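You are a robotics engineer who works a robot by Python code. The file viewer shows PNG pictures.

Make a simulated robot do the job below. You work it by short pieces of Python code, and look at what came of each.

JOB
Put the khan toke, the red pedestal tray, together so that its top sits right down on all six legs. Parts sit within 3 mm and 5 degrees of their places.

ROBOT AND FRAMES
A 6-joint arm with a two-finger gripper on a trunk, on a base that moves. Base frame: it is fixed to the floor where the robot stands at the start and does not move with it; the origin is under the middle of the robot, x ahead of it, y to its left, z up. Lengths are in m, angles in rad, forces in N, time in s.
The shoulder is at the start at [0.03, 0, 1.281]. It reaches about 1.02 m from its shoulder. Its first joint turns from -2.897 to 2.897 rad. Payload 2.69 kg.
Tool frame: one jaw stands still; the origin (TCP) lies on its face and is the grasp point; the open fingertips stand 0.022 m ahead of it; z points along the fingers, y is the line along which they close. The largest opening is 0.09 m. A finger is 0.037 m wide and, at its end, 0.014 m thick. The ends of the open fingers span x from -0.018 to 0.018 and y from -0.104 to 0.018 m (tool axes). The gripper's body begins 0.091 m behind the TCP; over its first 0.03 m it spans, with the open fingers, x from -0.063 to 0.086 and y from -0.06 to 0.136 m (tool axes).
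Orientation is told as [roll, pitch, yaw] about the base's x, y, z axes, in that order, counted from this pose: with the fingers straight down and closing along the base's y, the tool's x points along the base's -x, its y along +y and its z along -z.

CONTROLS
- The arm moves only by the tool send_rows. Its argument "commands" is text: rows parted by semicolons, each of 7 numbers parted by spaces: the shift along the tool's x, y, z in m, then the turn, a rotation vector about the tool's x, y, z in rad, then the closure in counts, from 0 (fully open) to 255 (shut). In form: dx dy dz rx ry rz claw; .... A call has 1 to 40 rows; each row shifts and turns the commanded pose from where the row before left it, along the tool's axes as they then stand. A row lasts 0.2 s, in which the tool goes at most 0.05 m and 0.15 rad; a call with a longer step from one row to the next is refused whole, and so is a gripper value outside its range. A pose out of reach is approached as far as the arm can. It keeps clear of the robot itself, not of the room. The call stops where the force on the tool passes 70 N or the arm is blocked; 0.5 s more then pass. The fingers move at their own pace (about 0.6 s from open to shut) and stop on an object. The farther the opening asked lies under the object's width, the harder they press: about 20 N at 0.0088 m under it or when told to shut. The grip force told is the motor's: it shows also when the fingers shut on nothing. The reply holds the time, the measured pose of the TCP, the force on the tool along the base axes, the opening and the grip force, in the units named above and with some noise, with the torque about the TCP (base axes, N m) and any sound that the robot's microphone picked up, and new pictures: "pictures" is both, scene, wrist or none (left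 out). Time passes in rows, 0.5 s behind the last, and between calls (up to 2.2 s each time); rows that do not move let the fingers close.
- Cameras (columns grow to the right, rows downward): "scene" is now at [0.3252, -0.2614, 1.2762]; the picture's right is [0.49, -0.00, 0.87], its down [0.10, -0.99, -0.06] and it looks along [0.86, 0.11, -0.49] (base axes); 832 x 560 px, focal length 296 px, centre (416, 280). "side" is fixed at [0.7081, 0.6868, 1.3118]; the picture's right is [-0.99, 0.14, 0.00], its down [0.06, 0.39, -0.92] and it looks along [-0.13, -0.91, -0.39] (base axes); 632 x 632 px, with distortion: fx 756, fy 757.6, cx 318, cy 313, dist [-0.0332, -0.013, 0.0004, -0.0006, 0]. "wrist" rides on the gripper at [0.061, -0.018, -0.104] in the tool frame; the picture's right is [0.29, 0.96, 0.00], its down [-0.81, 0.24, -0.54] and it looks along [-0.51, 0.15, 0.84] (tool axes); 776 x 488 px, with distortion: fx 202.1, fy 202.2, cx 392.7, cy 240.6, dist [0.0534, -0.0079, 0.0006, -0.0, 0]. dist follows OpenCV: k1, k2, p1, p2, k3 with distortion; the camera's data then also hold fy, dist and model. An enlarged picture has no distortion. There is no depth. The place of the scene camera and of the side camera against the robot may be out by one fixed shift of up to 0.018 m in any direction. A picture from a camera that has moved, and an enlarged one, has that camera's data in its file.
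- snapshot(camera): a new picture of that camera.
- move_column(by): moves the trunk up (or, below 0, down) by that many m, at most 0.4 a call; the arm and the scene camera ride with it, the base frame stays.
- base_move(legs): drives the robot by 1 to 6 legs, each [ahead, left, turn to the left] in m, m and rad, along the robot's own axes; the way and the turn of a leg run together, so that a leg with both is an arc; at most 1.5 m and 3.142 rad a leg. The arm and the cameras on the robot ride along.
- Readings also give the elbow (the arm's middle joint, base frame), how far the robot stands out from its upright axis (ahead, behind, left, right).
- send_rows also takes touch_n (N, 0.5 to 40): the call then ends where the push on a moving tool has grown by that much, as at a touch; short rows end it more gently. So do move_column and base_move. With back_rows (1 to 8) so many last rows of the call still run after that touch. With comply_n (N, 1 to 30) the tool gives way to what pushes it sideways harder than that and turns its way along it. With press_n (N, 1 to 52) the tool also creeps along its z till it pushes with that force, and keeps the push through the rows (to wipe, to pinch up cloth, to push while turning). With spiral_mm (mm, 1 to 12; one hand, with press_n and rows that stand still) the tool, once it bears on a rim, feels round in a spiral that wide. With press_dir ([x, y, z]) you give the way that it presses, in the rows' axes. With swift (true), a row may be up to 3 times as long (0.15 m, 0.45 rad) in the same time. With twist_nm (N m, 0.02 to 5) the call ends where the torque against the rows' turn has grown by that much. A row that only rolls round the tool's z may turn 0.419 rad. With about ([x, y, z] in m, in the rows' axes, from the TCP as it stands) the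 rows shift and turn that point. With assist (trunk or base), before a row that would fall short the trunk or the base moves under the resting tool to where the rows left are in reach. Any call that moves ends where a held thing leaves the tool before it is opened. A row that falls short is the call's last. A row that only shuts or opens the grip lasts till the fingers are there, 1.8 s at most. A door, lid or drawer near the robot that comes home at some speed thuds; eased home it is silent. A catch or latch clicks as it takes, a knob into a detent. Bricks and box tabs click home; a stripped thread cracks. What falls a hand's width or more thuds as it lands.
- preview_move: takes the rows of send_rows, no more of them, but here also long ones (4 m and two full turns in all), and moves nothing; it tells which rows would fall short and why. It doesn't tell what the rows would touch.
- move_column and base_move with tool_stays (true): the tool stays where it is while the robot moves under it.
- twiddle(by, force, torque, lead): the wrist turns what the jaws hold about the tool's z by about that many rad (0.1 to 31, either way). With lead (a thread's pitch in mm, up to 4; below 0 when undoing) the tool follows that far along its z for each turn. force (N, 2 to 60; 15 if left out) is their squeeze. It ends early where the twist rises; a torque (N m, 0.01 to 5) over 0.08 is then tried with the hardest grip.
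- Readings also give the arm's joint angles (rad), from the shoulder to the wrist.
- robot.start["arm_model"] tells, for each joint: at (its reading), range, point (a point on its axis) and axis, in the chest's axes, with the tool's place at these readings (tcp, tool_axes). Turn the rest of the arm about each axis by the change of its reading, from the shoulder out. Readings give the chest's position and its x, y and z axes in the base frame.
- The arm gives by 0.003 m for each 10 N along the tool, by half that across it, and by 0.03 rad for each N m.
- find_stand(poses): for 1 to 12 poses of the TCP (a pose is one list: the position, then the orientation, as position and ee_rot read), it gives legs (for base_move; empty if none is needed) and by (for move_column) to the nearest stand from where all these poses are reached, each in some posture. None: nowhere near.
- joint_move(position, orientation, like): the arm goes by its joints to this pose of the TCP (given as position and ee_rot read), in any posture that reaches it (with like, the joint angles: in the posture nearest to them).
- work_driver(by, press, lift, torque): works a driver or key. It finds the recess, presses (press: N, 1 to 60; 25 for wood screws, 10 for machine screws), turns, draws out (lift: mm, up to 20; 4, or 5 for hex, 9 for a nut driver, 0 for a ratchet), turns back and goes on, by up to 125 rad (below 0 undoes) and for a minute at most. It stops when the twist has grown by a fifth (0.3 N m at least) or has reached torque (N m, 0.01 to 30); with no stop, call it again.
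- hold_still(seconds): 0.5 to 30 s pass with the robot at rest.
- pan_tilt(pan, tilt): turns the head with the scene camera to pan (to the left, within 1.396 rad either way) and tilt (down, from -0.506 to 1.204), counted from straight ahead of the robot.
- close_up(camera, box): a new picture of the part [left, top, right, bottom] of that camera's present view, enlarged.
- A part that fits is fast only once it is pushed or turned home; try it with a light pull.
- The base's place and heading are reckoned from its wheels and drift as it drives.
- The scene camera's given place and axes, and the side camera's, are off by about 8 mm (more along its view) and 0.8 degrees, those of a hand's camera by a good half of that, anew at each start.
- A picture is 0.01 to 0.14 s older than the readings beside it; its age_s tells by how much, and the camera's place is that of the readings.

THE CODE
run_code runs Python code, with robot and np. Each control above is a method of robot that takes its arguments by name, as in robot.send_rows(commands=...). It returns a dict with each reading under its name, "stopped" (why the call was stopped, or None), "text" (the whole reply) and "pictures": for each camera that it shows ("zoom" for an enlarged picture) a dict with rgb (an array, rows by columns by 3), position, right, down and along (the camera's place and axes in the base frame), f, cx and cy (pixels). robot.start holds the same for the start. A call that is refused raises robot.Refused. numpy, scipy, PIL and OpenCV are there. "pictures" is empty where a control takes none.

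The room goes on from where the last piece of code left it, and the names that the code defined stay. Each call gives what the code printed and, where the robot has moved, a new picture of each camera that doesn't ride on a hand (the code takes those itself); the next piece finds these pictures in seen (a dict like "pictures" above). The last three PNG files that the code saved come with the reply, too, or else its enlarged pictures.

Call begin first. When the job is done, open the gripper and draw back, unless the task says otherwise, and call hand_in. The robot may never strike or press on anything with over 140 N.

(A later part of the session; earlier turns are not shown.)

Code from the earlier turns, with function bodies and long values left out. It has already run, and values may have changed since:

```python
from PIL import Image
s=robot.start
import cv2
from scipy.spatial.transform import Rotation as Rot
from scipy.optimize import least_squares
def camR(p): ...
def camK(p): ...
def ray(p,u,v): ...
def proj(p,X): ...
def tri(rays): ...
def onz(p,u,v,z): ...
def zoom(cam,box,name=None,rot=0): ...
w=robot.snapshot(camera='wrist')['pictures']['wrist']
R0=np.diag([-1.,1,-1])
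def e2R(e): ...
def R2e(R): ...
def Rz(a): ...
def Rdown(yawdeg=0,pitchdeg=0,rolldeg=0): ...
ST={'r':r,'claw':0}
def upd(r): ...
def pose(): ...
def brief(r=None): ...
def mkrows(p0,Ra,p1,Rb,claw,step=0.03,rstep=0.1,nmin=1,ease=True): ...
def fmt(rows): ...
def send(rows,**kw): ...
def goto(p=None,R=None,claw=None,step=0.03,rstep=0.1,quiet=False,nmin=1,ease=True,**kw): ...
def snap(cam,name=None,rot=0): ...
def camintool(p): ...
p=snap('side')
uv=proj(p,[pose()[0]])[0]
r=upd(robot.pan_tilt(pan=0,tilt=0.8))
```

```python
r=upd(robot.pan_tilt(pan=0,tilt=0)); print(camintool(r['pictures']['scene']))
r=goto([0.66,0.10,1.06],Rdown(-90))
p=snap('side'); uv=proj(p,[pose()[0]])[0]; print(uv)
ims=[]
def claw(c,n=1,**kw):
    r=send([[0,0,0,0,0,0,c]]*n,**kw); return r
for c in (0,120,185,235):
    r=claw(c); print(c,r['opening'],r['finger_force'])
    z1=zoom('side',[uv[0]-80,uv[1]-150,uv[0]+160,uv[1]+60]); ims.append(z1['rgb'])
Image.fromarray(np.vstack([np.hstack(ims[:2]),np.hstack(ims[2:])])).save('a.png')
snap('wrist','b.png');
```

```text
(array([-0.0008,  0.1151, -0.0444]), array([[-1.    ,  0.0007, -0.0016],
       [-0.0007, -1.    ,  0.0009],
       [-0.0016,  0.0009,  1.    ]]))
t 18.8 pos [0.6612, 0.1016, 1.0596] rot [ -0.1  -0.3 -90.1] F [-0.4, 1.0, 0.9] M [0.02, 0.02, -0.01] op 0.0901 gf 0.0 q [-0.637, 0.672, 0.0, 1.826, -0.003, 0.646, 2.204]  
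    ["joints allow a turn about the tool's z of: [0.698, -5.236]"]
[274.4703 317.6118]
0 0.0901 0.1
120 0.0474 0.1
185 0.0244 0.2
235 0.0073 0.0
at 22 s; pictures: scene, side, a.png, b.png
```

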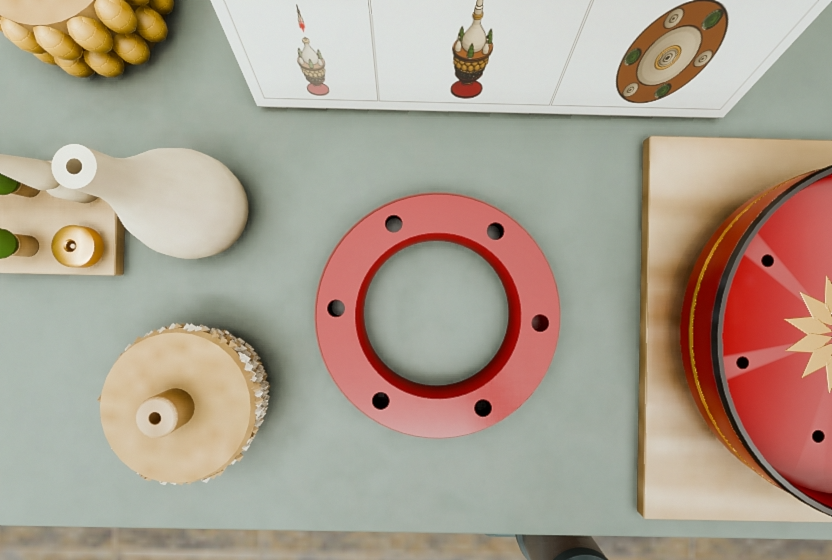

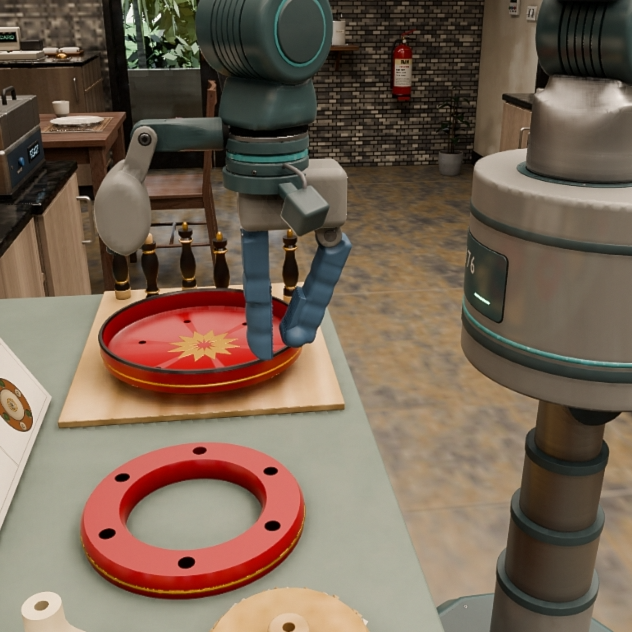

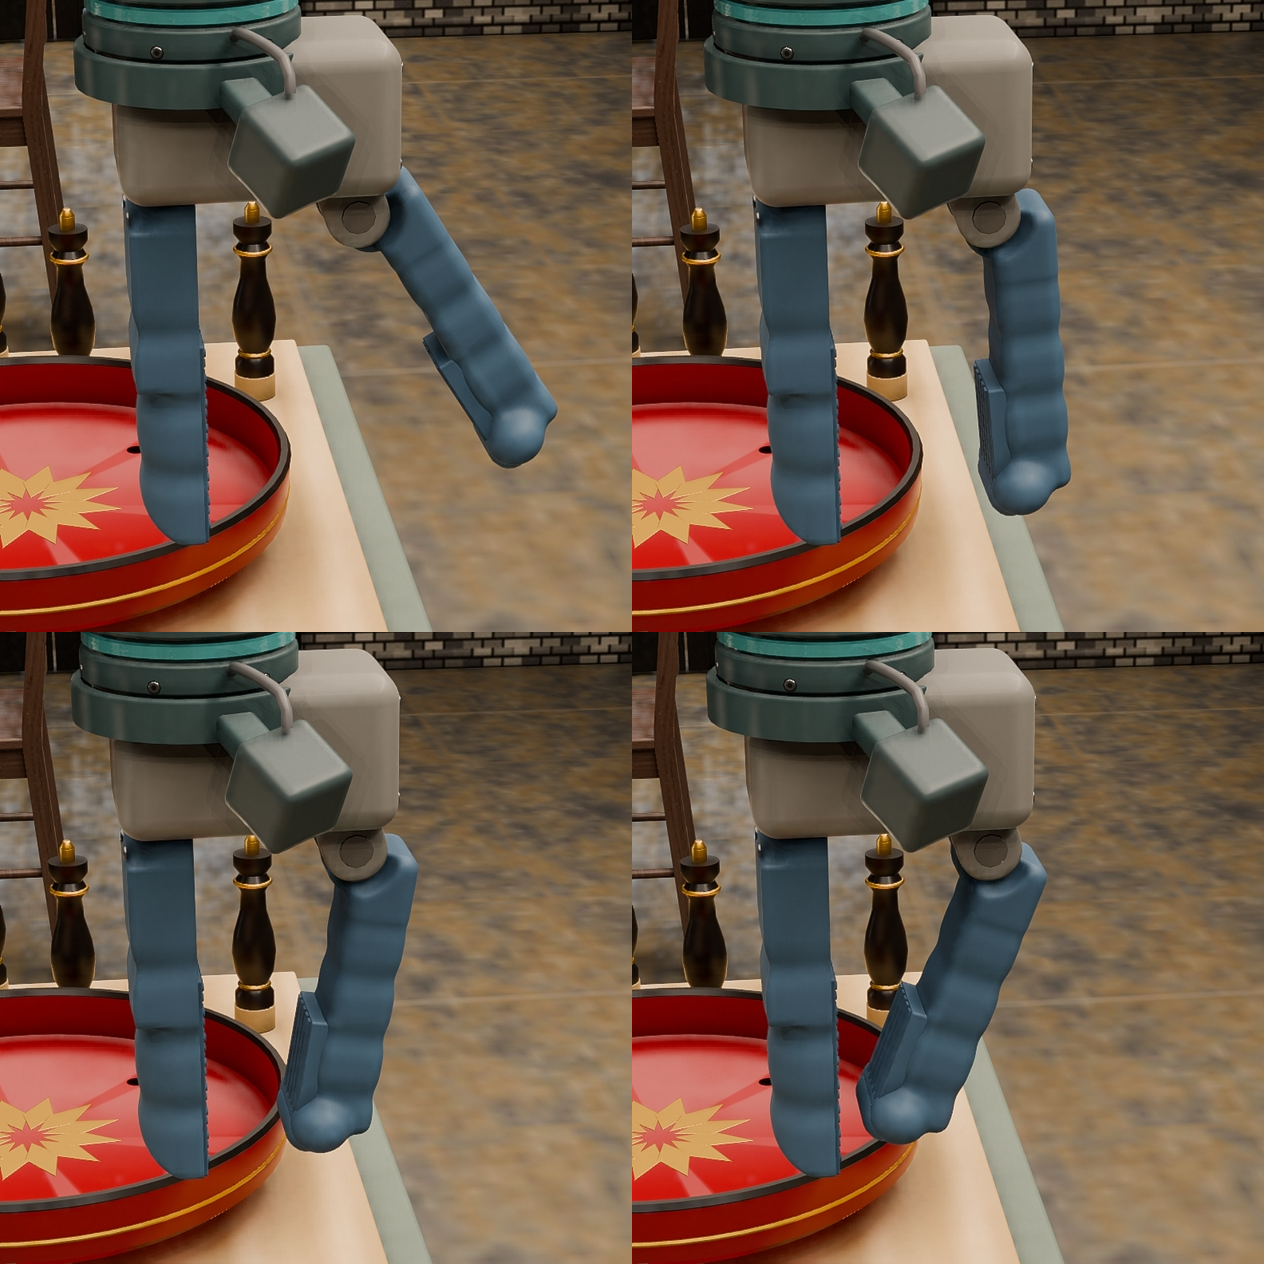

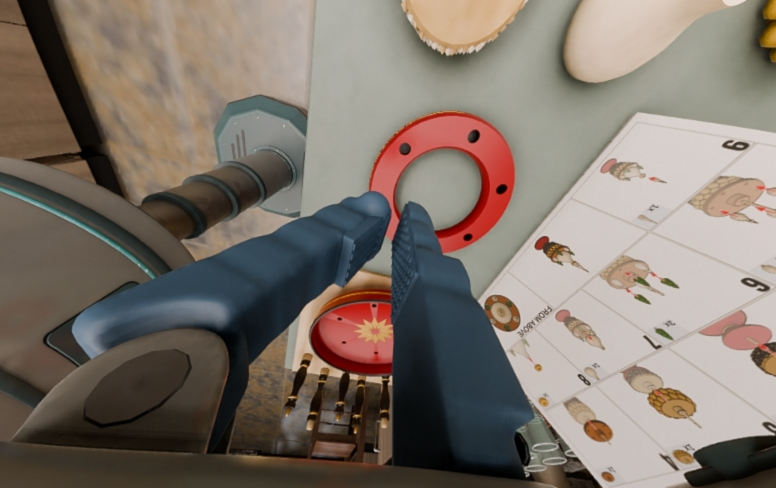

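```python
import time
from scipy.ndimage import map_coordinates, gaussian_filter
S=seen['scene']; S0=s['pictures']['scene']
for k,a,b in [('sign BL',(257,105),(388,127)),('sign BR',(724,117),(385,281)),('vase top',(74,166),(400,70)),('cake peg',(155,418),(334,28)),('board',(644,519),(246,208))]:
    print(k,*tri([ray(S,*a),ray(S0,*b)]))
W=snap('wrist')
print('sign TL?',onz(S0,500,127,1.05),onz(S0,500,127,1.1),onz(S0,503,282,1.08))
def zoom_at(cam,X,half):
    p=snap(cam); uv=proj(p,[X])[0]; h,w=p['rgb'].shape[:2]
    c=(np.array(X)-p['position'])@camR(p)
    hp=max(half*p['f']/c[2], h/12); hw=hp*w/h
    if not(0<uv[0]<w and 0<uv[1]<h) or c[2]<=0: return None
    box=[max(0,uv[0]-hw),max(0,uv[1]-hp),min(w,uv[0]+hw),min(h,uv[1]+hp)]
    return zoom(cam,box)
def fit_hole(p,X,rad,ch=0,sign=1,span=0.5,iters=3):
    img=gaussian_filter(p['rgb'][...,ch].astype(float),0.8)
    c=np.array(X,float); ang=np.linspace(0,2*np.pi,72,endpoint=False)
    for it in range(iters):
        sp=span if it==0 else 0.3
        rs=np.linspace(rad*(1-sp),rad*(1+sp),61)
        pts=c+np.stack([np.outer(np.cos(ang),rs),np.outer(np.sin(ang),rs),np.zeros((72,61))],-1)
        uv=proj(p,pts.reshape(-1,3)).reshape(72,61,2)
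        v=map_coordinates(img,[uv[...,1],uv[...,0]],order=1,mode='nearest')
        g=sign*np.gradient(gaussian_filter(v,(0,1.5)),axis=1); k=g[:,2:-2].argmax(1)+2
        e=pts[np.arange(72),k][:,:2]
        f=least_squares(lambda q:np.linalg.norm(e-q[:2],axis=1)-q[2],[c[0],c[1],rad],loss='soft_l1',f_scale=0.0001)
        c[:2]=f.x[:2]; rad=f.x[2]
    return c,rad,np.percentile(np.abs(f.fun),85)
def coarse_hole(p,X,rad,search=0.014):
    g=np.arange(-search-rad*2,search+rad*2,0.0005); gx,gy=np.meshgrid(g,g)
    pts=np.array(X)+np.stack([gx,gy,0*gx],-1); uv=proj(p,pts.reshape(-1,3)).reshape(*gx.shape,2)
    rgb=p['rgb'].astype(float)
    v=map_coordinates(rgb[...,0],[uv[...,1],uv[...,0]],order=1,mode='nearest')
    n=int(rad*1.6/0.0005); kx,ky=np.meshgrid(*[np.arange(-n,n+1)*0.0005]*2); kr=np.hypot(kx,ky)
    t=(kr>rad).astype(np.float32)
    m=cv2.matchTemplate(v.astype(np.float32),t,cv2.TM_CCOEFF_NORMED); i,j=np.unravel_index(m.argmax(),m.shape)
    return pts[i+n,j+n],m.max()
FE={}
for i,a in enumerate(np.radians([26.4,86.4,146.4,206.4,266.4,326.4])): FE['r%d'%i]=np.array([0.741+0.085*np.cos(a),0.087+0.085*np.sin(a),0.87])
for i,a in enumerate(np.radians(45.7+60*np.arange(6))): FE['t%d'%i]=np.array([0.731+0.085*np.cos(a),-0.249+0.085*np.sin(a),0.874])
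OBS=[]; NV=[0]
def observe(keys,cams=('scene','wrist'),verbose=True):
    NV[0]+=1; out=[]
    for cam in cams:
        for k in keys:
            rad=0.0074 if k[0]=='r' else 0.0048
            try: p=zoom_at(cam,FE[k],0.03)
            except robot.Refused as e: p=None
            if p is None: continue
            X,sc=coarse_hole(p,FE[k],rad)
            if sc<0.7: continue
            c,rr,res=fit_hole(p,X,rad)
            if res>0.0004 or abs(rr-rad)>0.0012: continue
            d=(c-p['position'])@camR(p)
            OBS.append(dict(cam=cam,k=k,pos=np.array(p['position']),R=camR(p),xy=d[:2]/d[2],view=NV[0],c=c,rad=rr,tcp=pose()))
            if verbose: print(cam,k,c,round(rr,5),round(res,5),round(sc,2))
            out.append(cam[0]+k)
    return out
t0=time.time(); claw(0); observe(list(FE),('scene','wrist')); print(time.time()-t0)
```

```text
sign BL [0.9304 0.2375 0.8455] [np.float64(0.0016953449837615534), np.float64(0.001695344983761746)]
sign BR [ 0.9257 -0.1782  0.8419] [np.float64(0.002986029265749197), np.float64(0.0029860292657492146)]
vase top [0.8384 0.2868 0.9427] [np.float64(0.0006890434702211868), np.float64(0.0006890434702214993)]
cake peg [0.6831 0.278  0.8965] [np.float64(0.003354352866313354), np.float64(0.003354352866313405)]
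board [ 0.5684 -0.1021  0.8447] [np.float64(0.002604316568391008), np.float64(0.002604316568390925)]
sign TL? [1.3294 0.4003 1.05  ] [1.1074 0.2541 1.1   ] [ 1.1654 -0.1724  1.08  ]
scene r0 [0.8216 0.1185 0.87  ] 0.00703 1e-05 0.9
scene r1 [0.7547 0.1639 0.87  ] 0.00703 7e-05 0.9
scene r2 [0.6818 0.1287 0.87  ] 0.00705 6e-05 0.95
scene r3 [0.6758 0.0478 0.87  ] 0.00705 7e-05 0.95
scene r4 [0.7429 0.0024 0.87  ] 0.00707 7e-05 0.93
scene r5 [0.8157 0.0378 0.87  ] 0.00703 7e-05 0.91
scene t0 [ 0.7921 -0.1749  0.874 ] 0.00508 5e-05 0.95
scene t1 [ 0.7122 -0.155   0.874 ] 0.00508 5e-05 0.94
wrist r0 [0.8232 0.115  0.87  ] 0.00761 8e-05 0.97
wrist r1 [0.7505 0.1645 0.87  ] 0.00762 7e-05 0.95
wrist r2 [0.6713 0.1265 0.87  ] 0.00762 1e-05 0.95
wrist r3 [0.6647 0.0388 0.87  ] 0.00759 3e-05 0.96
wrist r5 [0.8167 0.0273 0.87  ] 0.00759 7e-05 0.97
wrist t1 [ 0.7058 -0.1818  0.874 ] 0.00536 6e-05 0.91
wrist t2 [ 0.6434 -0.2456  0.874 ] 0.00534 6e-05 0.76
71.73961138725281
at 23 s; pictures: scene, side, 078_zoom.png, 080_zoom.png, 082_zoom.png
```

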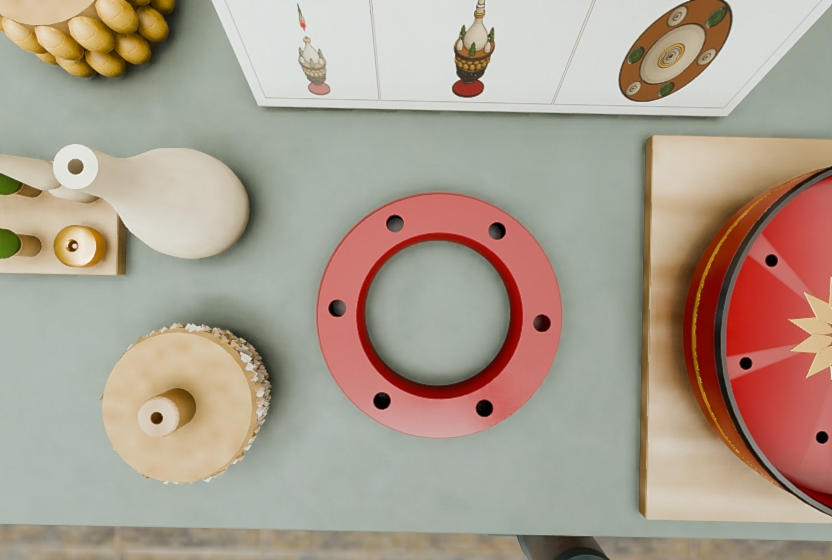

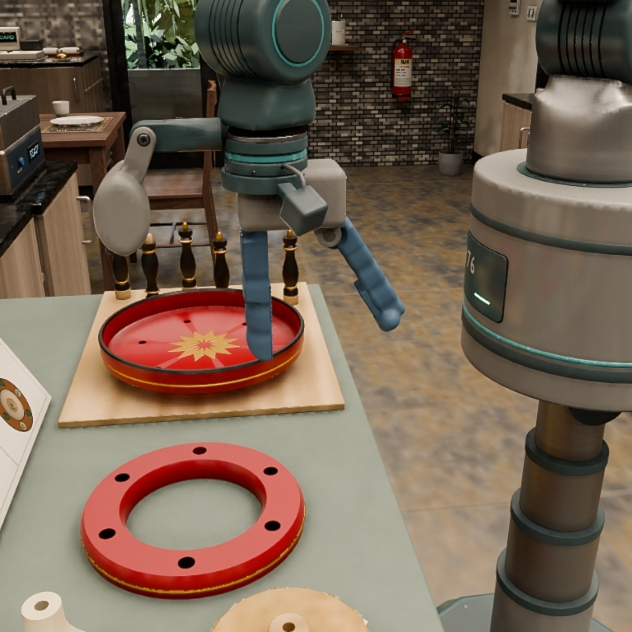

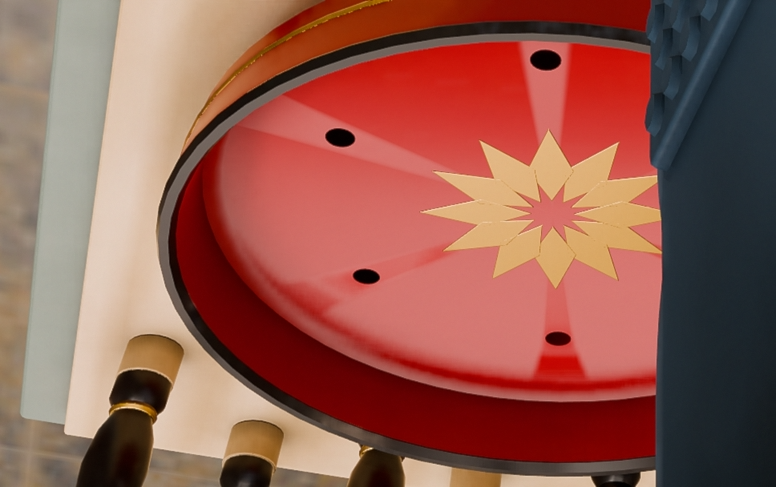

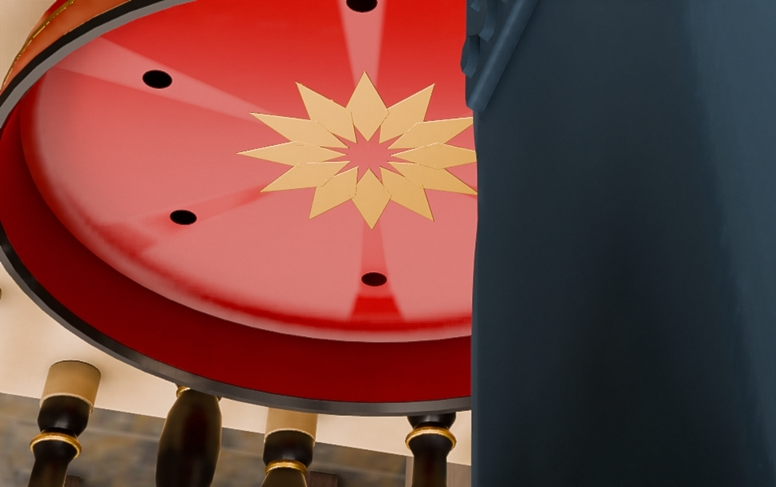

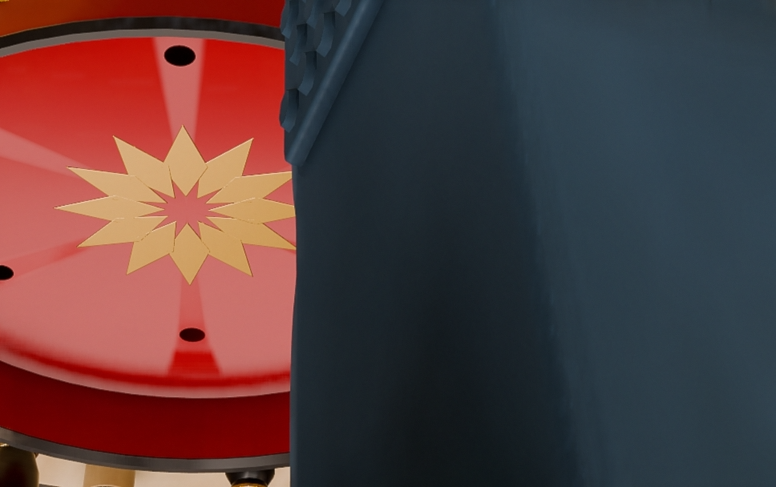

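```python
print(S['along'],seen['scene']['along'],S['position'],seen['scene']['position'])
def zoom_pts(cam,Xs,marg=0.02,p=None):
    p=p or snap(cam); h,w=p['rgb'].shape[:2]
    Xs=np.atleast_2d(Xs); c=(Xs-p['position'])@camR(p)
    ok=(c[:,2]>0.03)&(np.abs(c[:,0]/c[:,2])<2.2)&(np.abs(c[:,1]/c[:,2])<1.4)
    if not ok.any(): return None
    uv=proj(p,Xs[ok]); ins=(uv[:,0]>8)&(uv[:,0]<w-8)&(uv[:,1]>8)&(uv[:,1]<h-8)
    if not ins.any(): return None
    uv=uv[ins]; m=marg*p['f']/c[ok][ins][:,2].min()
    lo=uv.min(0)-m; hi=uv.max(0)+m
    return zoom(cam,[max(0,lo[0]),max(0,lo[1]),min(w,hi[0]),min(h,hi[1])])
CAL={}
def corr(p,cam):
    if cam not in CAL: return p
    q=dict(p); R=camR(p); v=CAL[cam]
    q['position']=np.array(p['position'])+R@v[:3]; R2=R@Rot.from_rotvec(v[3:6]).as_matrix()
    q['right'],q['down'],q['along']=R2.T
    return q
def observe(groups='rt',cams=('scene','wrist'),verbose=False):
    NV[0]+=1; out=[]
    for cam in cams:
        p0=snap(cam)
        for g in groups:
            keys=[k for k in FE if k[0]==g]
            p=zoom_pts(cam,[FE[k] for k in keys],0.025,p0)
            if p is None: continue
            pc=corr(p,cam); h,w=p['rgb'].shape[:2]
            for k in keys:
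                if ((FE[k]-pc['position'])@camR(pc))[2]<0.03: continue
                uv=proj(pc,[FE[k]])[0]
                if not(10<uv[0]<w-10 and 10<uv[1]<h-10): continue
                rad=0.0074 if k[0]=='r' else 0.0052
                X,sc=coarse_hole(pc,FE[k],rad,0.02 if cam not in CAL else 0.008)
                if sc<0.75: continue
                c,rr,res=fit_hole(pc,X,rad)
                if res>0.0003 or abs(rr-rad)>0.0008: continue
                d=(c-pc['position'])@camR(pc)
                OBS.append(dict(cam=cam,k=k,pos=np.array(p['position']),R=camR(p),xy=d[:2]/d[2],view=NV[0],c=c,rad=rr,tcp=pose()))
                if verbose: print(cam,k,c,round(rr,5),round(res,5),round(sc,2))
                out.append(cam[0]+k)
    print(NV[0],out); return out
def still(n=3): return send([[0,0,0,0,0,0,ST['claw']]]*n)
t0=time.time()
for pos,R in [([0.72,-0.10,1.08],Rdown(0)),([0.70,0.02,1.0],Rdown(0)),([0.74,-0.02,1.06],Rdown(90)),([0.72,0.06,1.06],Rdown(160)),([0.70,-0.16,1.06],Rdown(160))]:
    if np.linalg.norm(Rot.from_matrix(pose()[1].T@R).as_rotvec())>0.5: goto([pose()[0][0],pose()[0][1],1.08],quiet=True)
    goto(pos,R,rstep=0.14); still(); observe()
print(time.time()-t0)
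snap('wrist','a.png');
```

```text
[ 0.0021 -0.0082 -1.    ] [-0.0004 -0.0042 -1.    ] [0.7766 0.1027 1.1034] [0.7771 0.1028 1.1029]
t 26.7 pos [0.7182, -0.0992, 1.0796] rot [-0.1  0.3  0.1] F [-0.4, 0.3, 0.8] M [-0.02, -0.01, 0.0] op 0.0901 gf 0.1 q [-0.241, 0.579, 0.0, 1.932, 0.0, 0.634, 0.234]  
    ["joints allow a turn about the tool's z of: [2.793, -3.142]"]
2 ['sr0', 'sr1', 'sr2', 'sr3', 'sr4', 'sr5', 'st0', 'st1', 'wr0', 'wr1', 'wr2', 'wr3', 'wr4', 'wr5', 'wt0', 'wt1', 'wt2', 'wt3', 'wt4', 'wt5']
t 29.4 pos [0.7016, 0.0195, 1.0023] rot [ 0.2 -0.1  0. ] F [0.3, -0.1, -0.8] M [-0.03, -0.02, 0.0] op 0.0901 gf 0.0 q [-0.464, 0.763, 0.0, 1.859, 0.003, 0.513, 0.457]  
    ["joints allow a turn about the tool's z of: [2.443, -3.491]"]
3 ['sr0', 'sr1', 'sr2', 'sr3', 'sr4', 'sr5', 'wr1', 'wr2', 'wr3', 'wr4', 'wr5', 'wt1']
t 35.0 pos [0.7416, -0.0197, 1.0599] rot [ 0.1  0.2 90.2] F [0.4, -0.2, -0.9] M [0.03, 0.02, 0.01] op 0.0901 gf 0.0 q [-0.372, 0.689, 0.0, 1.78, -0.005, 0.668, -1.204]  
    ["joints allow a turn about the tool's z of: [4.189, -1.745]"]
4 ['sr0', 'sr1', 'sr2', 'sr3', 'sr4', 'sr5', 'st0', 'st1', 'st2', 'st3', 'st4', 'st5', 'wr0', 'wr1', 'wr4', 'wr5', 'wt1']
t 39.9 pos [0.7195, 0.0597, 1.0594] rot [ -0.3   0.2 160.1] F [0.1, -0.2, 0.7] M [-0.01, -0.04, 0.02] op 0.0901 gf 0.0 q [-0.515, 0.709, 0.0, 1.742, 0.0, 0.682, -2.285]  
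    ["joints allow a turn about the tool's z of: [5.236, -0.698]"]
5 ['sr0', 'sr2', 'sr3', 'sr4', 'sr5', 'st0', 'st1', 'st2', 'st5', 'wr0', 'wr1', 'wr2', 'wr4', 'wr5', 'wt0', 'wt1', 'wt2', 'wt3', 'wt4', 'wt5']
t 43.8 pos [0.7, -0.1591, 1.0605] rot [  0.1   0.1 160.2] F [0.6, -0.5, -0.2] M [0.01, 0.0, 0.0] op 0.0901 gf 0.0 q [-0.129, 0.569, 0.0, 2.035, -0.003, 0.536, -2.667]  
    ["joints allow a turn about the tool's z of: [5.585, -0.349]"]
6 ['st0', 'st1', 'st2', 'st3', 'st4', 'st5', 'wr0', 'wr1', 'wr3', 'wr4', 'wr5', 'wt0', 'wt1', 'wt2', 'wt3', 'wt4', 'wt5']
64.28175973892212
at 45 s; pictures: scene, side, a.png
```

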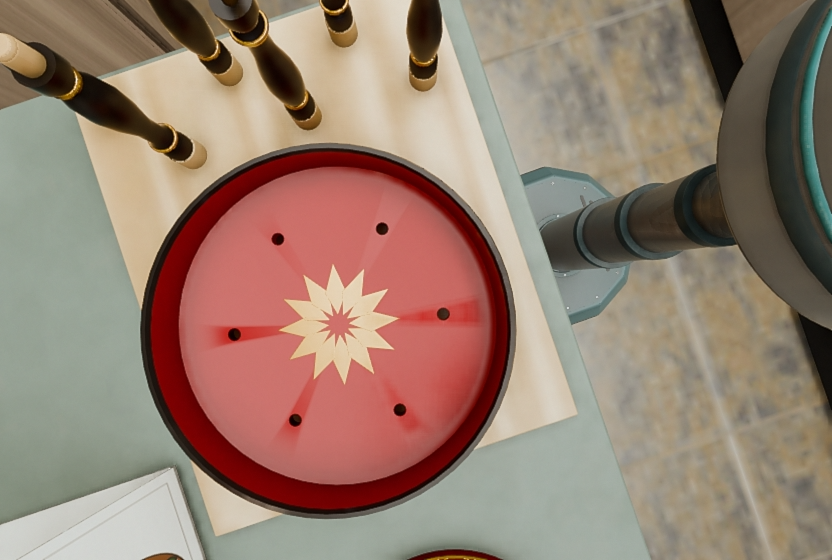

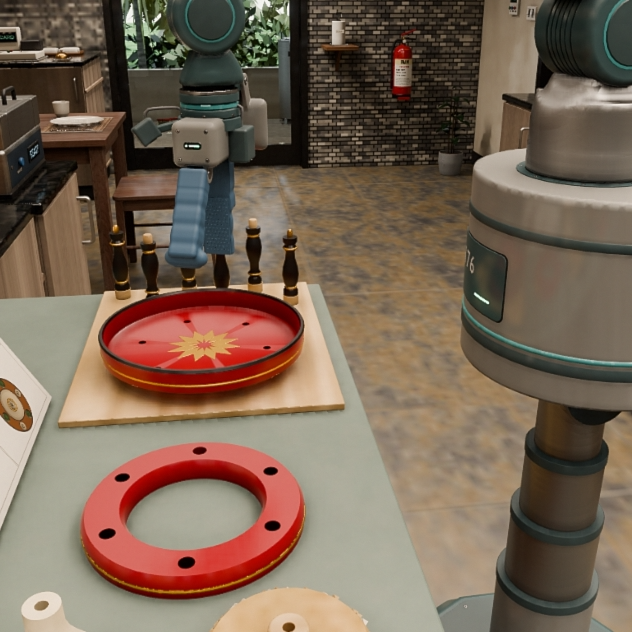

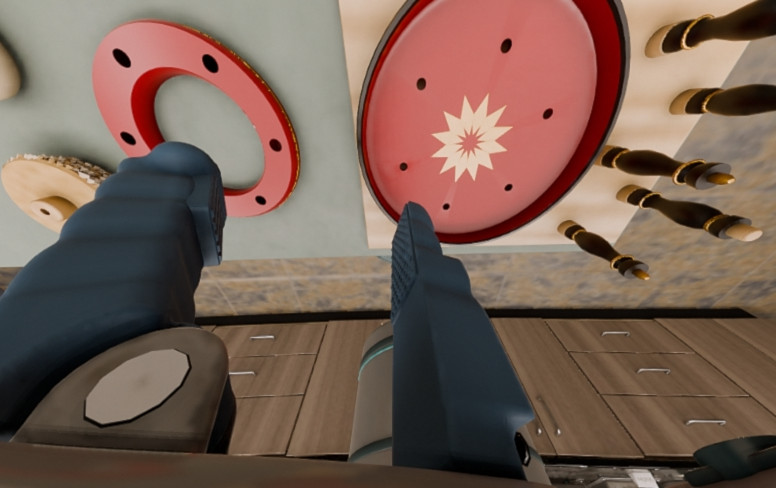

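```python
def Rlean(yaw,about_x=0,about_y=0):
    return Rdown(yaw)@Rot.from_rotvec(np.radians([about_x,about_y,0])).as_matrix()
for pos,R in [([0.68,-0.10,1.07],Rdown(90)),([0.70,-0.08,1.05],Rdown(0,-30)),([0.68,-0.08,1.08],Rdown(0,0,25)),([0.70,-0.06,1.08],Rdown(0,0,-25))]:
    goto(pos,R,rstep=0.14); still(); observe()
def bundle(obs,verbose=True):
    keys=sorted(set(o['k'] for o in obs)); cams=sorted(set(o['cam'] for o in obs))
    x0=np.r_[np.concatenate([CAL.get(c,np.zeros(6)) for c in cams]),np.concatenate([FE[k] for k in keys])]
    def res(x):
        cal={c:x[6*i:6*i+6] for i,c in enumerate(cams)}; F={k:x[6*len(cams)+3*i:][:3] for i,k in enumerate(keys)}
        Rc={c:Rot.from_rotvec(v[3:]).as_matrix() for c,v in cal.items()}
        out=[]
        for o in obs:
            v=cal[o['cam']]; d=Rc[o['cam']].T@(o['R'].T@(F[o['k']]-o['pos'])-v[:3])
            n=np.r_[o['xy'],1]; n/=np.linalg.norm(n)
            out.append(np.cross(d,n))
        return np.concatenate(out)
    f=least_squares(res,x0,loss='soft_l1',f_scale=0.001)
    cal={c:f.x[6*i:6*i+6] for i,c in enumerate(cams)}; F={k:f.x[6*len(cams)+3*i:][:3] for i,k in enumerate(keys)}
    e=np.linalg.norm(f.fun.reshape(-1,3),axis=1)
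    if verbose:
        print(cal)
        for v in sorted(set(o['view'] for o in obs)):
            print(v,{c:np.round(1000*np.mean([ee for ee,o in zip(e,obs) if o['view']==v and o['cam']==c] or [0]),2) for c in cams})
        for g in 'rt':
            X=np.array([F[k] for k in keys if k[0]==g]); c=X.mean(0); print(g,c,np.linalg.norm(X-c,axis=1),np.degrees(np.arctan2(*(X-c)[:,[1,0]].T)).round(2),X[:,2])
    return cal,F
cal,F=bundle(OBS)
snap('wrist','a.png');
```

```text
t 47.7 pos [0.681, -0.0996, 1.0683] rot [ 0.4  0.2 89.6] F [-0.4, -0.8, -0.2] M [-0.05, -0.01, -0.01] op 0.0901 gf 0.0 q [-0.258, 0.541, 0.0, 2.056, -0.002, 0.548, -1.309]  
    ["joints allow a turn about the tool's z of: [4.189, -1.571]"]
7 ['sr1', 'sr2', 'sr3', 'sr4', 'st1', 'st2', 'st3', 'st4', 'wr0', 'wr1', 'wr2', 'wr3', 'wr4', 'wr5', 'wt0', 'wt1', 'wt2']
t 51.9 pos [0.7003, -0.0814, 1.0504] rot [  0.2 -30.    0.1] F [-0.4, -0.3, -0.1] M [0.01, 0.02, -0.02] op 0.0901 gf 0.2 q [-0.367, 0.539, 0.0, 2.334, 0.656, -0.288, -0.321]  
    ["joints allow a turn about the tool's z of: [3.316, -2.618]"]
8 ['sr0', 'sr1', 'sr2', 'sr3', 'sr4', 'sr5', 'st0', 'wr0', 'wr1', 'wr2', 'wr3', 'wr4', 'wr5', 'wt0', 'wt1', 'wt4', 'wt5']
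t 54.2 pos [0.6957, -0.0815, 1.0612] rot [  7.6 -21.7  -1.6] F [-0.7, 0.1, 0.1] M [-0.01, 0.0, 0.02] op 0.0901 gf 0.1 q [-0.278, 0.501, 0.0, 2.288, -0.33, -0.054, 0.609]  
    ["out of reach, approached as far as the arm can: row 4 (row 4: the arm can't take that pose from this posture; short by 0.006 m and 0.105 rad)", "joints allow a turn about the tool's z of: [2.618, -4.014]"]
9 ['sr0', 'sr1', 'sr2', 'sr3', 'sr4', 'sr5', 'wr0', 'wr1', 'wr2', 'wr3', 'wr4', 'wr5', 'wt0', 'wt1', 'wt5']
t 56.8 pos [0.6988, -0.0584, 1.0789] rot [-24.9   0.1   0.2] F [0.2, 0.4, -0.3] M [0.01, -0.03, 0.01] op 0.0901 gf 0.0 q [-0.506, 0.67, 0.0, 1.834, -0.489, 0.913, 0.853]  
    ["joints allow a turn about the tool's z of: [2.094, -3.84]"]
10 ['sr0', 'sr3', 'sr4', 'sr5', 'st0', 'st1', 'st2', 'st3', 'st4', 'st5', 'wr0', 'wr1', 'wr2', 'wr3', 'wr4', 'wr5', 'wt0', 'wt1', 'wt2', 'wt3', 'wt4', 'wt5']
{'scene': array([ 0.0036,  0.0009, -0.0124, -0.0035, -0.0043,  0.0068]), 'wrist': array([-0.0048, -0.0032,  0.0059, -0.0018,  0.0039, -0.0009])}
1 {'scene': np.float64(2.87), 'wrist': np.float64(3.44)}
2 {'scene': np.float64(1.97), 'wrist': np.float64(2.65)}
3 {'scene': np.float64(1.64), 'wrist': np.float64(2.02)}
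4 {'scene': np.float64(2.15), 'wrist': np.float64(2.72)}
5 {'scene': np.float64(3.34), 'wrist': np.float64(2.15)}
6 {'scene': np.float64(3.52), 'wrist': np.float64(1.9)}
7 {'scene': np.float64(2.36), 'wrist': np.float64(1.76)}
8 {'scene': np.float64(1.47), 'wrist': np.float64(0.59)}
9 {'scene': np.float64(1.14), 'wrist': np.float64(0.88)}
10 {'scene': np.float64(2.33), 'wrist': np.float64(1.4)}
r [0.742  0.0783 0.8681] [0.0852 0.0852 0.0861 0.0852 0.086  0.086 ] [  25.63   86.32  145.1  -154.46  -93.86  -34.37] [0.8699 0.8697 0.8672 0.8659 0.8671 0.8687]
t [ 0.727  -0.2525  0.878 ] [0.0859 0.0855 0.0859 0.0852 0.085  0.0856] [  44.59  105.85  165.43 -134.84  -74.61  -14.73] [0.8753 0.8774 0.879  0.8796 0.8793 0.8778]
at 58 s; pictures: scene, side, a.png
```

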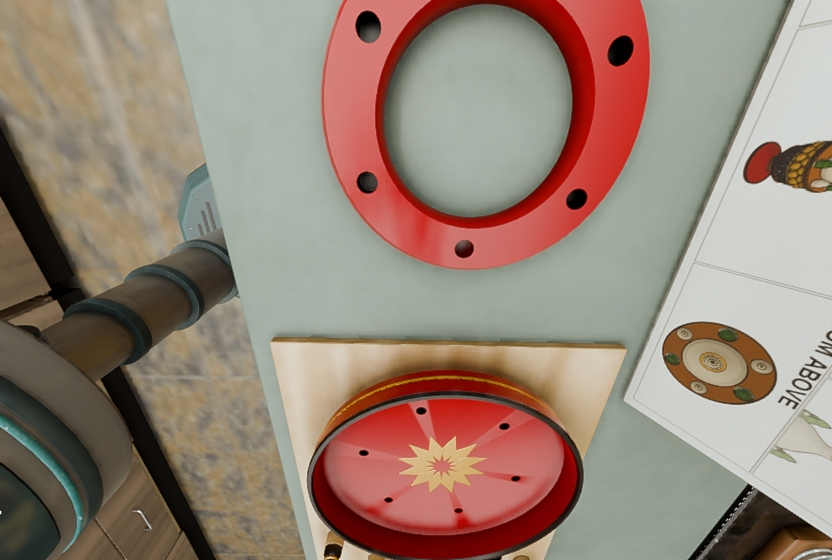

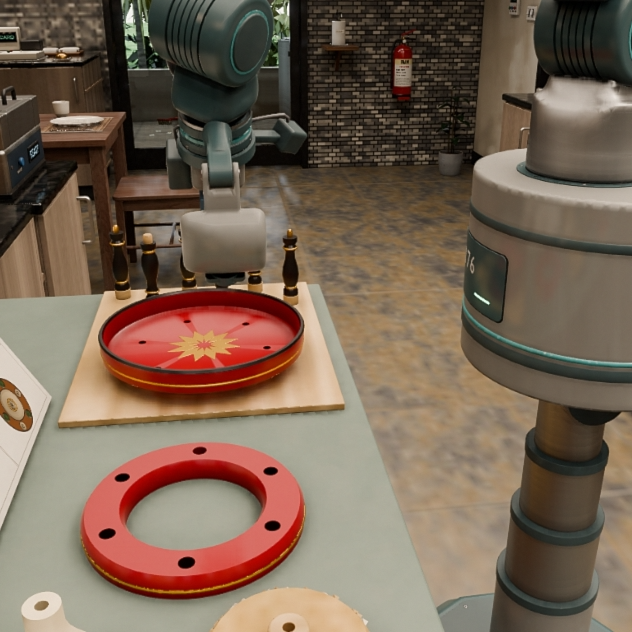

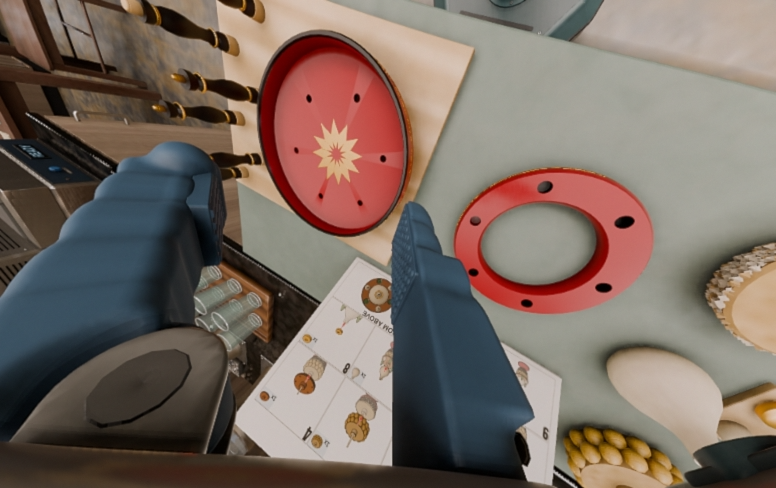

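```python
def hexpts(c,a,rad=0.085): 
    t=a+np.arange(6)*np.pi/3; return np.stack([c[0]+rad*np.cos(t),c[1]+rad*np.sin(t),np.full(6,c[2])],1)
def bundle2(obs,free_f=True,sig_p=0.002,sig_r=0.004,sig_o=0.0002):
    cams=['scene','wrist']; views=sorted(set(o['view'] for o in obs)); vi={v:i for i,v in enumerate(views)}
    x0=np.r_[np.zeros(14),0.742,0.078,0.868,np.radians(26),0.727,-0.2525,0.878,np.radians(45),0.085,np.zeros(6*len(views))]
    ci=np.array([cams.index(o['cam']) for o in obs]); ki=np.array([int(o['k'][1])+6*(o['k'][0]=='t') for o in obs]); vv=np.array([vi[o['view']] for o in obs])
    Rs=np.array([o['R'] for o in obs]); Ps=np.array([o['pos'] for o in obs]); xy=np.array([o['xy'] for o in obs]); Ts=np.array([o['tcp'][0] for o in obs])
    def core(x):
        cal=x[:14].reshape(2,7); F=np.vstack([hexpts(x[14:17],x[17],x[22]),hexpts(x[18:21],x[21],x[22])]); V=x[23:].reshape(-1,6)
        Rv=Rot.from_rotvec(V[:,3:]).as_matrix()[vv]
        Fw=np.einsum('nji,nj->ni',Rv,F[ki]-Ts-V[vv,:3])+Ts
        d=np.einsum('nji,nj->ni',Rs,Fw-Ps)-cal[ci,:3]
        d=np.einsum('nji,nj->ni',Rot.from_rotvec(cal[:,3:6]).as_matrix()[ci],d)
        n=np.c_[xy/(1+cal[ci,6:7]),np.ones(len(xy))]; n/=np.linalg.norm(n,axis=1)[:,None]
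        return np.cross(d,n),V,cal
    def res(x):
        e,V,cal=core(x)
        return np.r_[e.ravel()/sig_o,(V[:,:3]/sig_p).ravel(),(V[:,3:]/sig_r).ravel(),cal[:,6]/(0.05 if free_f else 1e-5)]
    f=least_squares(res,x0,x_scale=0.001); e,V,cal=core(f.x); e=np.linalg.norm(e,axis=1)
    print('cost',f.cost,'rms mm',1000*np.sqrt((e**2).mean())); print(cal); print(f.x[14:23],np.degrees(f.x[[17,21]]))
    for v in views: print(v,(V[vi[v],:3]*1000).round(1),(V[vi[v],3:]*1000).round(1),[round(1000*e[(vv==vi[v])&(ci==c)].mean(),2) for c in (0,1)])
    return f.x
xa=bundle2(OBS,False); xb=bundle2(OBS,True)
Image.fromarray(np.zeros((8,8,3),np.uint8)).save('a.png')
```

```text
cost 4007.80335636198 rms mm 0.8972101344776537
[[ 0.0162  0.0546  0.01   -0.0035 -0.0124  0.0165 -0.    ]
 [ 0.0035  0.0158  0.0709  0.0043 -0.002   0.0097  0.    ]]
[ 0.7222  0.0173  0.9824  0.4386  0.7136 -0.1309  0.9864  0.7827  0.0385] [25.1296 44.8478]
1 [ 14.1 -60.6   1.1] [-3.2 -8.3  1.7] [np.float64(1.18), np.float64(1.33)]
2 [-20.8  27.3 -11.1] [5.8 0.5 4.8] [np.float64(1.31), np.float64(0.98)]
3 [-10.6 -37.5  32.5] [-1.9  5.6  2.2] [np.float64(0.77), np.float64(0.75)]
4 [-10.7 -20.1  -1.5] [-1.9  5.2 -5.6] [np.float64(0.82), np.float64(1.59)]
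5 [  7.9 -45.6  -1.2] [-6.3  3.4  1. ] [np.float64(1.18), np.float64(0.92)]
6 [16.6 73.6 -1.4] [12.8 -3.5 -5.5] [np.float64(0.8), np.float64(0.47)]
7 [21.3 24.1 -6.3] [ 6.6 -7.5 -1.5] [np.float64(0.85), np.float64(0.7)]
8 [-4.8 17.3 -0.8] [-5.1 -1.6 -0.1] [np.float64(0.29), np.float64(0.31)]
9 [-3.1 18.9 -5.7] [-2.6  0.6  3.1] [np.float64(0.4), np.float64(0.42)]
10 [-10.    2.5  -5.6] [1.6 4.1 0. ] [np.float64(0.61), np.float64(0.61)]
cost 3980.120483034396 rms mm 0.8993381137625378
[[ 0.016   0.0544  0.0118 -0.0017 -0.0128  0.0155 -0.0156]
 [ 0.0034  0.0152  0.069   0.0022 -0.0017  0.0091  0.0126]]
[ 0.7223  0.0178  0.9811  0.4392  0.7138 -0.132   0.9852  0.7838  0.0389] [25.1646 44.9093]
1 [ 14.  -60.1   1.1] [-4.3 -7.5  1.2] [np.float64(1.19), np.float64(1.34)]
2 [-20.7  27.  -11. ] [ 5.7 -0.2  5.3] [np.float64(1.34), np.float64(0.97)]
3 [-10.4 -37.4  32.4] [-0.2  5.3  2.9] [np.float64(0.79), np.float64(0.8)]
4 [-10.7 -19.8  -1.5] [-2.2  4.2 -6.1] [np.float64(0.84), np.float64(1.6)]
5 [  7.9 -45.2  -1.3] [-6.1  4.8  0.8] [np.float64(1.16), np.float64(0.91)]
6 [16.5 73.  -1.4] [12.7 -2.5 -5.5] [np.float64(0.79), np.float64(0.47)]
7 [21.1 24.  -6.3] [ 6.3 -8.4 -2.4] [np.float64(0.88), np.float64(0.7)]
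8 [-4.6 17.2 -0.7] [-5.   0.8  0.5] [np.float64(0.3), np.float64(0.36)]
9 [-3.  18.7 -5.6] [-3.1  2.3  3.7] [np.float64(0.37), np.float64(0.39)]
10 [-10.    2.5  -5.6] [ 2.1  3.  -0.5] [np.float64(0.55), np.float64(0.55)]
at 58 s; pictures: a.png
```

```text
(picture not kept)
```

```python
HX={'r':hexpts([0.742,0.0783,0.868],np.radians(25.8)),'t':hexpts([0.727,-0.2525,0.878],np.radians(45.3))}
for v in range(1,11):
  for cam in ('scene','wrist'):
    for g in 'rt':
      ob=[o for o in OBS if o['view']==v and o['cam']==cam and o['k'][0]==g]
      if len(ob)<4: continue
      X=np.array([HX[g][int(o['k'][1])] for o in ob]); xy=np.array([o['xy'] for o in ob]); o=ob[0]
      def res(x):
          d=((X-o['pos'])@o['R']-x[:3])@Rot.from_rotvec(x[3:]).as_matrix()
          return ((d[:,:2]/d[:,2:]-xy)*d[:,2:]).ravel()
      f=least_squares(res,np.zeros(6)); 
      print(v,cam,g,len(ob),(f.x*1000).round(1),'rms',round(1000*np.sqrt((f.fun**2).mean()),3))
```

```text
1 scene r 6 [ 4.8  6.6 -9.9  5.1 -3.2  0.7] rms 0.004
1 wrist r 5 [ 1.4 -4.  10.8  1.9 -1.1 -2.4] rms 0.005
2 scene r 6 [ 1.5  2.9 -9.8  3.2 -3.3  0.7] rms 0.01
2 wrist r 6 [ 0.2 -0.9 12.4  0.7  0.3 -3.2] rms 0.014
2 wrist t 6 [-4.1  0.2 10.1  2.  -0.1  4.4] rms 0.03
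3 scene r 6 [  1.8   4.7 -10.7   5.5  -3.5   0.7] rms 0.017
3 wrist r 5 [-1.6 -0.9 11.1  2.9 -1.7 -3. ] rms 0.016
4 scene r 6 [ 4.8  1.9 -9.9  4.4 -3.3  0.8] rms 0.014
4 scene t 6 [  1.3   2.9 -11.9   4.5  -2.8   7.8] rms 0.005
4 wrist r 4 [-7.3 -3.6 11.2  3.2  1.8 -0.3] rms 0.005
5 scene r 5 [  6.3   3.8 -10.    5.2  -2.9   0.8] rms 0.013
5 scene t 4 [  4.2   0.4 -12.    4.3  -2.7   7.8] rms 0.003
5 wrist r 5 [-4.4 -6.1  8.7  2.  -0.3 -2.7] rms 0.036
5 wrist t 6 [-0.  -6.5  5.5  1.2 -5.4  3. ] rms 0.015
6 scene t 6 [  6.5   2.5 -12.    4.5  -2.6   7.8] rms 0.01
6 wrist r 5 [-6.7 -5.4  8.8  2.5  0.1 -2.7] rms 0.023
6 wrist t 6 [-1.7 -5.   6.8  1.  -7.1  1.2] rms 0.037
7 scene r 4 [ 5.5  2.6 -9.8  4.4 -2.7  0.7] rms 0.001
7 scene t 4 [  2.6   3.1 -11.9   4.7  -2.7   7.8] rms 0.001
7 wrist r 6 [-6.9 -3.2 11.4  0.8  1.8 -2.1] rms 0.006
8 scene r 6 [  2.2   3.  -11.4   2.8  -3.2   0.4] rms 0.019
8 wrist r 6 [-0.3 -4.8 10.8 -0.4 -1.  -2.5] rms 0.018
8 wrist t 4 [-4.2 -2.7  9.4  2.7 -5.5  2.1] rms 0.016
9 scene r 6 [  2.    2.8 -10.7   2.5  -3.3   0.5] rms 0.015
9 wrist r 6 [-0.8 -4.3 12.1  0.  -0.  -3.3] rms 0.017
10 scene r 4 [  1.8   3.4 -10.4   3.3  -3.7   0.2] rms 0.008
10 scene t 6 [  3.1   7.8 -10.4   4.3  -5.6   7. ] rms 0.005
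10 wrist r 6 [ 1.7 -0.7 11.3  1.7 -2.1 -1.8] rms 0.023
10 wrist t 6 [-3.2 -0.3 10.5  5.4 -1.8  4.7] rms 0.017
at 58 s; pictures: none, as the robot has not moved
```

```python
def good(obs):
    from collections import Counter
    n=Counter((o['view'],o['cam'],o['k'][0]) for o in obs)
    return [o for o in obs if n[(o['view'],o['cam'],o['k'][0])]>=4]
def bundle2(obs,free_f=True,sig_p=0.001,sig_r=0.002,sig_o=0.0003):
    cams=['scene','wrist']; views=sorted(set(o['view'] for o in obs)); vi={v:i for i,v in enumerate(views)}
    x0=np.r_[np.zeros(14),0.742,0.078,0.868,np.radians(26),0.727,-0.2525,0.878,np.radians(45),0.085,np.zeros(6*len(views))]
    ci=np.array([cams.index(o['cam']) for o in obs]); ki=np.array([int(o['k'][1])+6*(o['k'][0]=='t') for o in obs]); vv=np.array([vi[o['view']] for o in obs])
    Rs=np.array([o['R'] for o in obs]); Ps=np.array([o['pos'] for o in obs]); xy=np.array([o['xy'] for o in obs]); Ts=np.array([o['tcp'][0] for o in obs])
    def core(x):
        cal=x[:14].reshape(2,7); F=np.vstack([hexpts(x[14:17],x[17],x[22]),hexpts(x[18:21],x[21],x[22])]); V=x[23:].reshape(-1,6)
        Rv=Rot.from_rotvec(V[:,3:]).as_matrix()[vv]
        Fw=np.einsum('nji,nj->ni',Rv,F[ki]-Ts-V[vv,:3])+Ts
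        d=np.einsum('nji,nj->ni',Rs,Fw-Ps)-cal[ci,:3]
        d=np.einsum('nji,nj->ni',Rot.from_rotvec(cal[:,3:6]).as_matrix()[ci],d)
        n=np.c_[xy/(1+cal[ci,6:7]),np.ones(len(xy))]; n/=np.linalg.norm(n,axis=1)[:,None]
        return np.cross(d/np.linalg.norm(d,axis=1)[:,None],n),V,cal
    def res(x):
        e,V,cal=core(x)
        return np.r_[e.ravel()/sig_o,(V[:,:3]/sig_p).ravel(),(V[:,3:]/sig_r).ravel(),cal[:,6]/(0.05 if free_f else 1e-5)]
    f=least_squares(res,x0,x_scale=0.001); e,V,cal=core(f.x); e=np.linalg.norm(e,axis=1)
    print('cost',f.cost,'rms mrad',1000*np.sqrt((e**2).mean())); print(cal); print(f.x[14:23],np.degrees(f.x[[17,21]]))
    for v in views: print(v,(V[vi[v],:3]*1000).round(1),(V[vi[v],3:]*1000).round(1),[float(round(1000*e[(vv==vi[v])&(ci==c)].mean(),2)) for c in (0,1)])
    return f.x
xa=bundle2(good(OBS),False); xb=bundle2(good(OBS),True)
```

```text
cost 38317.09070141323 rms mrad 6.568496070857516
[[ 0.0102  0.0136  0.0021 -0.004  -0.0166  0.021  -0.    ]
 [ 0.0005 -0.0021  0.0284  0.0059 -0.0125  0.0154  0.    ]]
[ 0.7393  0.0632  0.8871  0.4325  0.7211 -0.2238  0.8943  0.7749  0.0745] [24.7804 44.3986]
1 [  6.4 -13.6   3.5] [-4.4  8.8 -1.4] [7.64, 10.86]
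2 [-3.2  3.8 -3.7] [14.2  1.2 10.9] [6.94, 5.24]
3 [ 0.  -8.5 10.6] [-8.7 14.3  1.3] [6.67, 9.05]
4 [-1.7 -4.4 -1.3] [ 2.6  4.  -6.4] [4.18, 9.43]
5 [ 4.5 -9.3 -1.8] [-5.6 11.   0.8] [9.06, 8.06]
6 [ 1.1 17.1 -2.5] [ 9.6 -3.3 -4.1] [7.37, 4.99]
7 [ 3.7  7.  -2. ] [ 4.8 -1.1 -6.2] [3.95, 3.89]
8 [-4.8  2.3 -1.5] [-3.9 -1.   5.2] [2.62, 2.51]
9 [-3.5  3.2 -0.6] [-9.1 -1.9  3.1] [2.44, 3.07]
10 [-2.6  2.4 -0.7] [8.5 6.7 2.8] [5.35, 6.32]
cost 37852.45262862374 rms mrad 6.531281621369805
[[ 0.0099  0.0132  0.0051 -0.0029 -0.017   0.0196 -0.0103]
 [ 0.0004 -0.0036  0.0247  0.0038 -0.012   0.0146  0.0158]]
[ 0.7395  0.0639  0.8845  0.4335  0.7214 -0.2253  0.8919  0.7762  0.0752] [24.8393 44.4716]
1 [  6.1 -12.9   3.4] [-5.2  8.  -1.4] [7.66, 11.14]
2 [-3.1  3.3 -3.7] [14.4 -0.3 11.3] [6.98, 5.11]
3 [ 0.3 -8.  10.6] [-9.9 14.6  1.1] [6.68, 9.4]
4 [-1.8 -4.1 -1.3] [ 3.   2.9 -6.8] [4.16, 9.69]
5 [ 4.4 -8.8 -1.9] [-5.3 12.6  0.5] [8.69, 7.91]
6 [ 1.  16.3 -2.5] [ 9.3 -1.4 -4.2] [7.1, 4.93]
7 [ 3.1  6.6 -2. ] [ 5.5 -3.1 -6.8] [4.04, 4.07]
8 [-4.1  2.  -1.4] [-3.2  3.4  6.4] [3.18, 3.02]
9 [-3.2  2.8 -0.5] [-8.3  0.5  3.7] [2.09, 2.91]
10 [-2.7  2.8 -0.7] [8.7 4.8 2.2] [4.74, 5.92]
at 58 s; pictures: none, as the robot has not moved
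```

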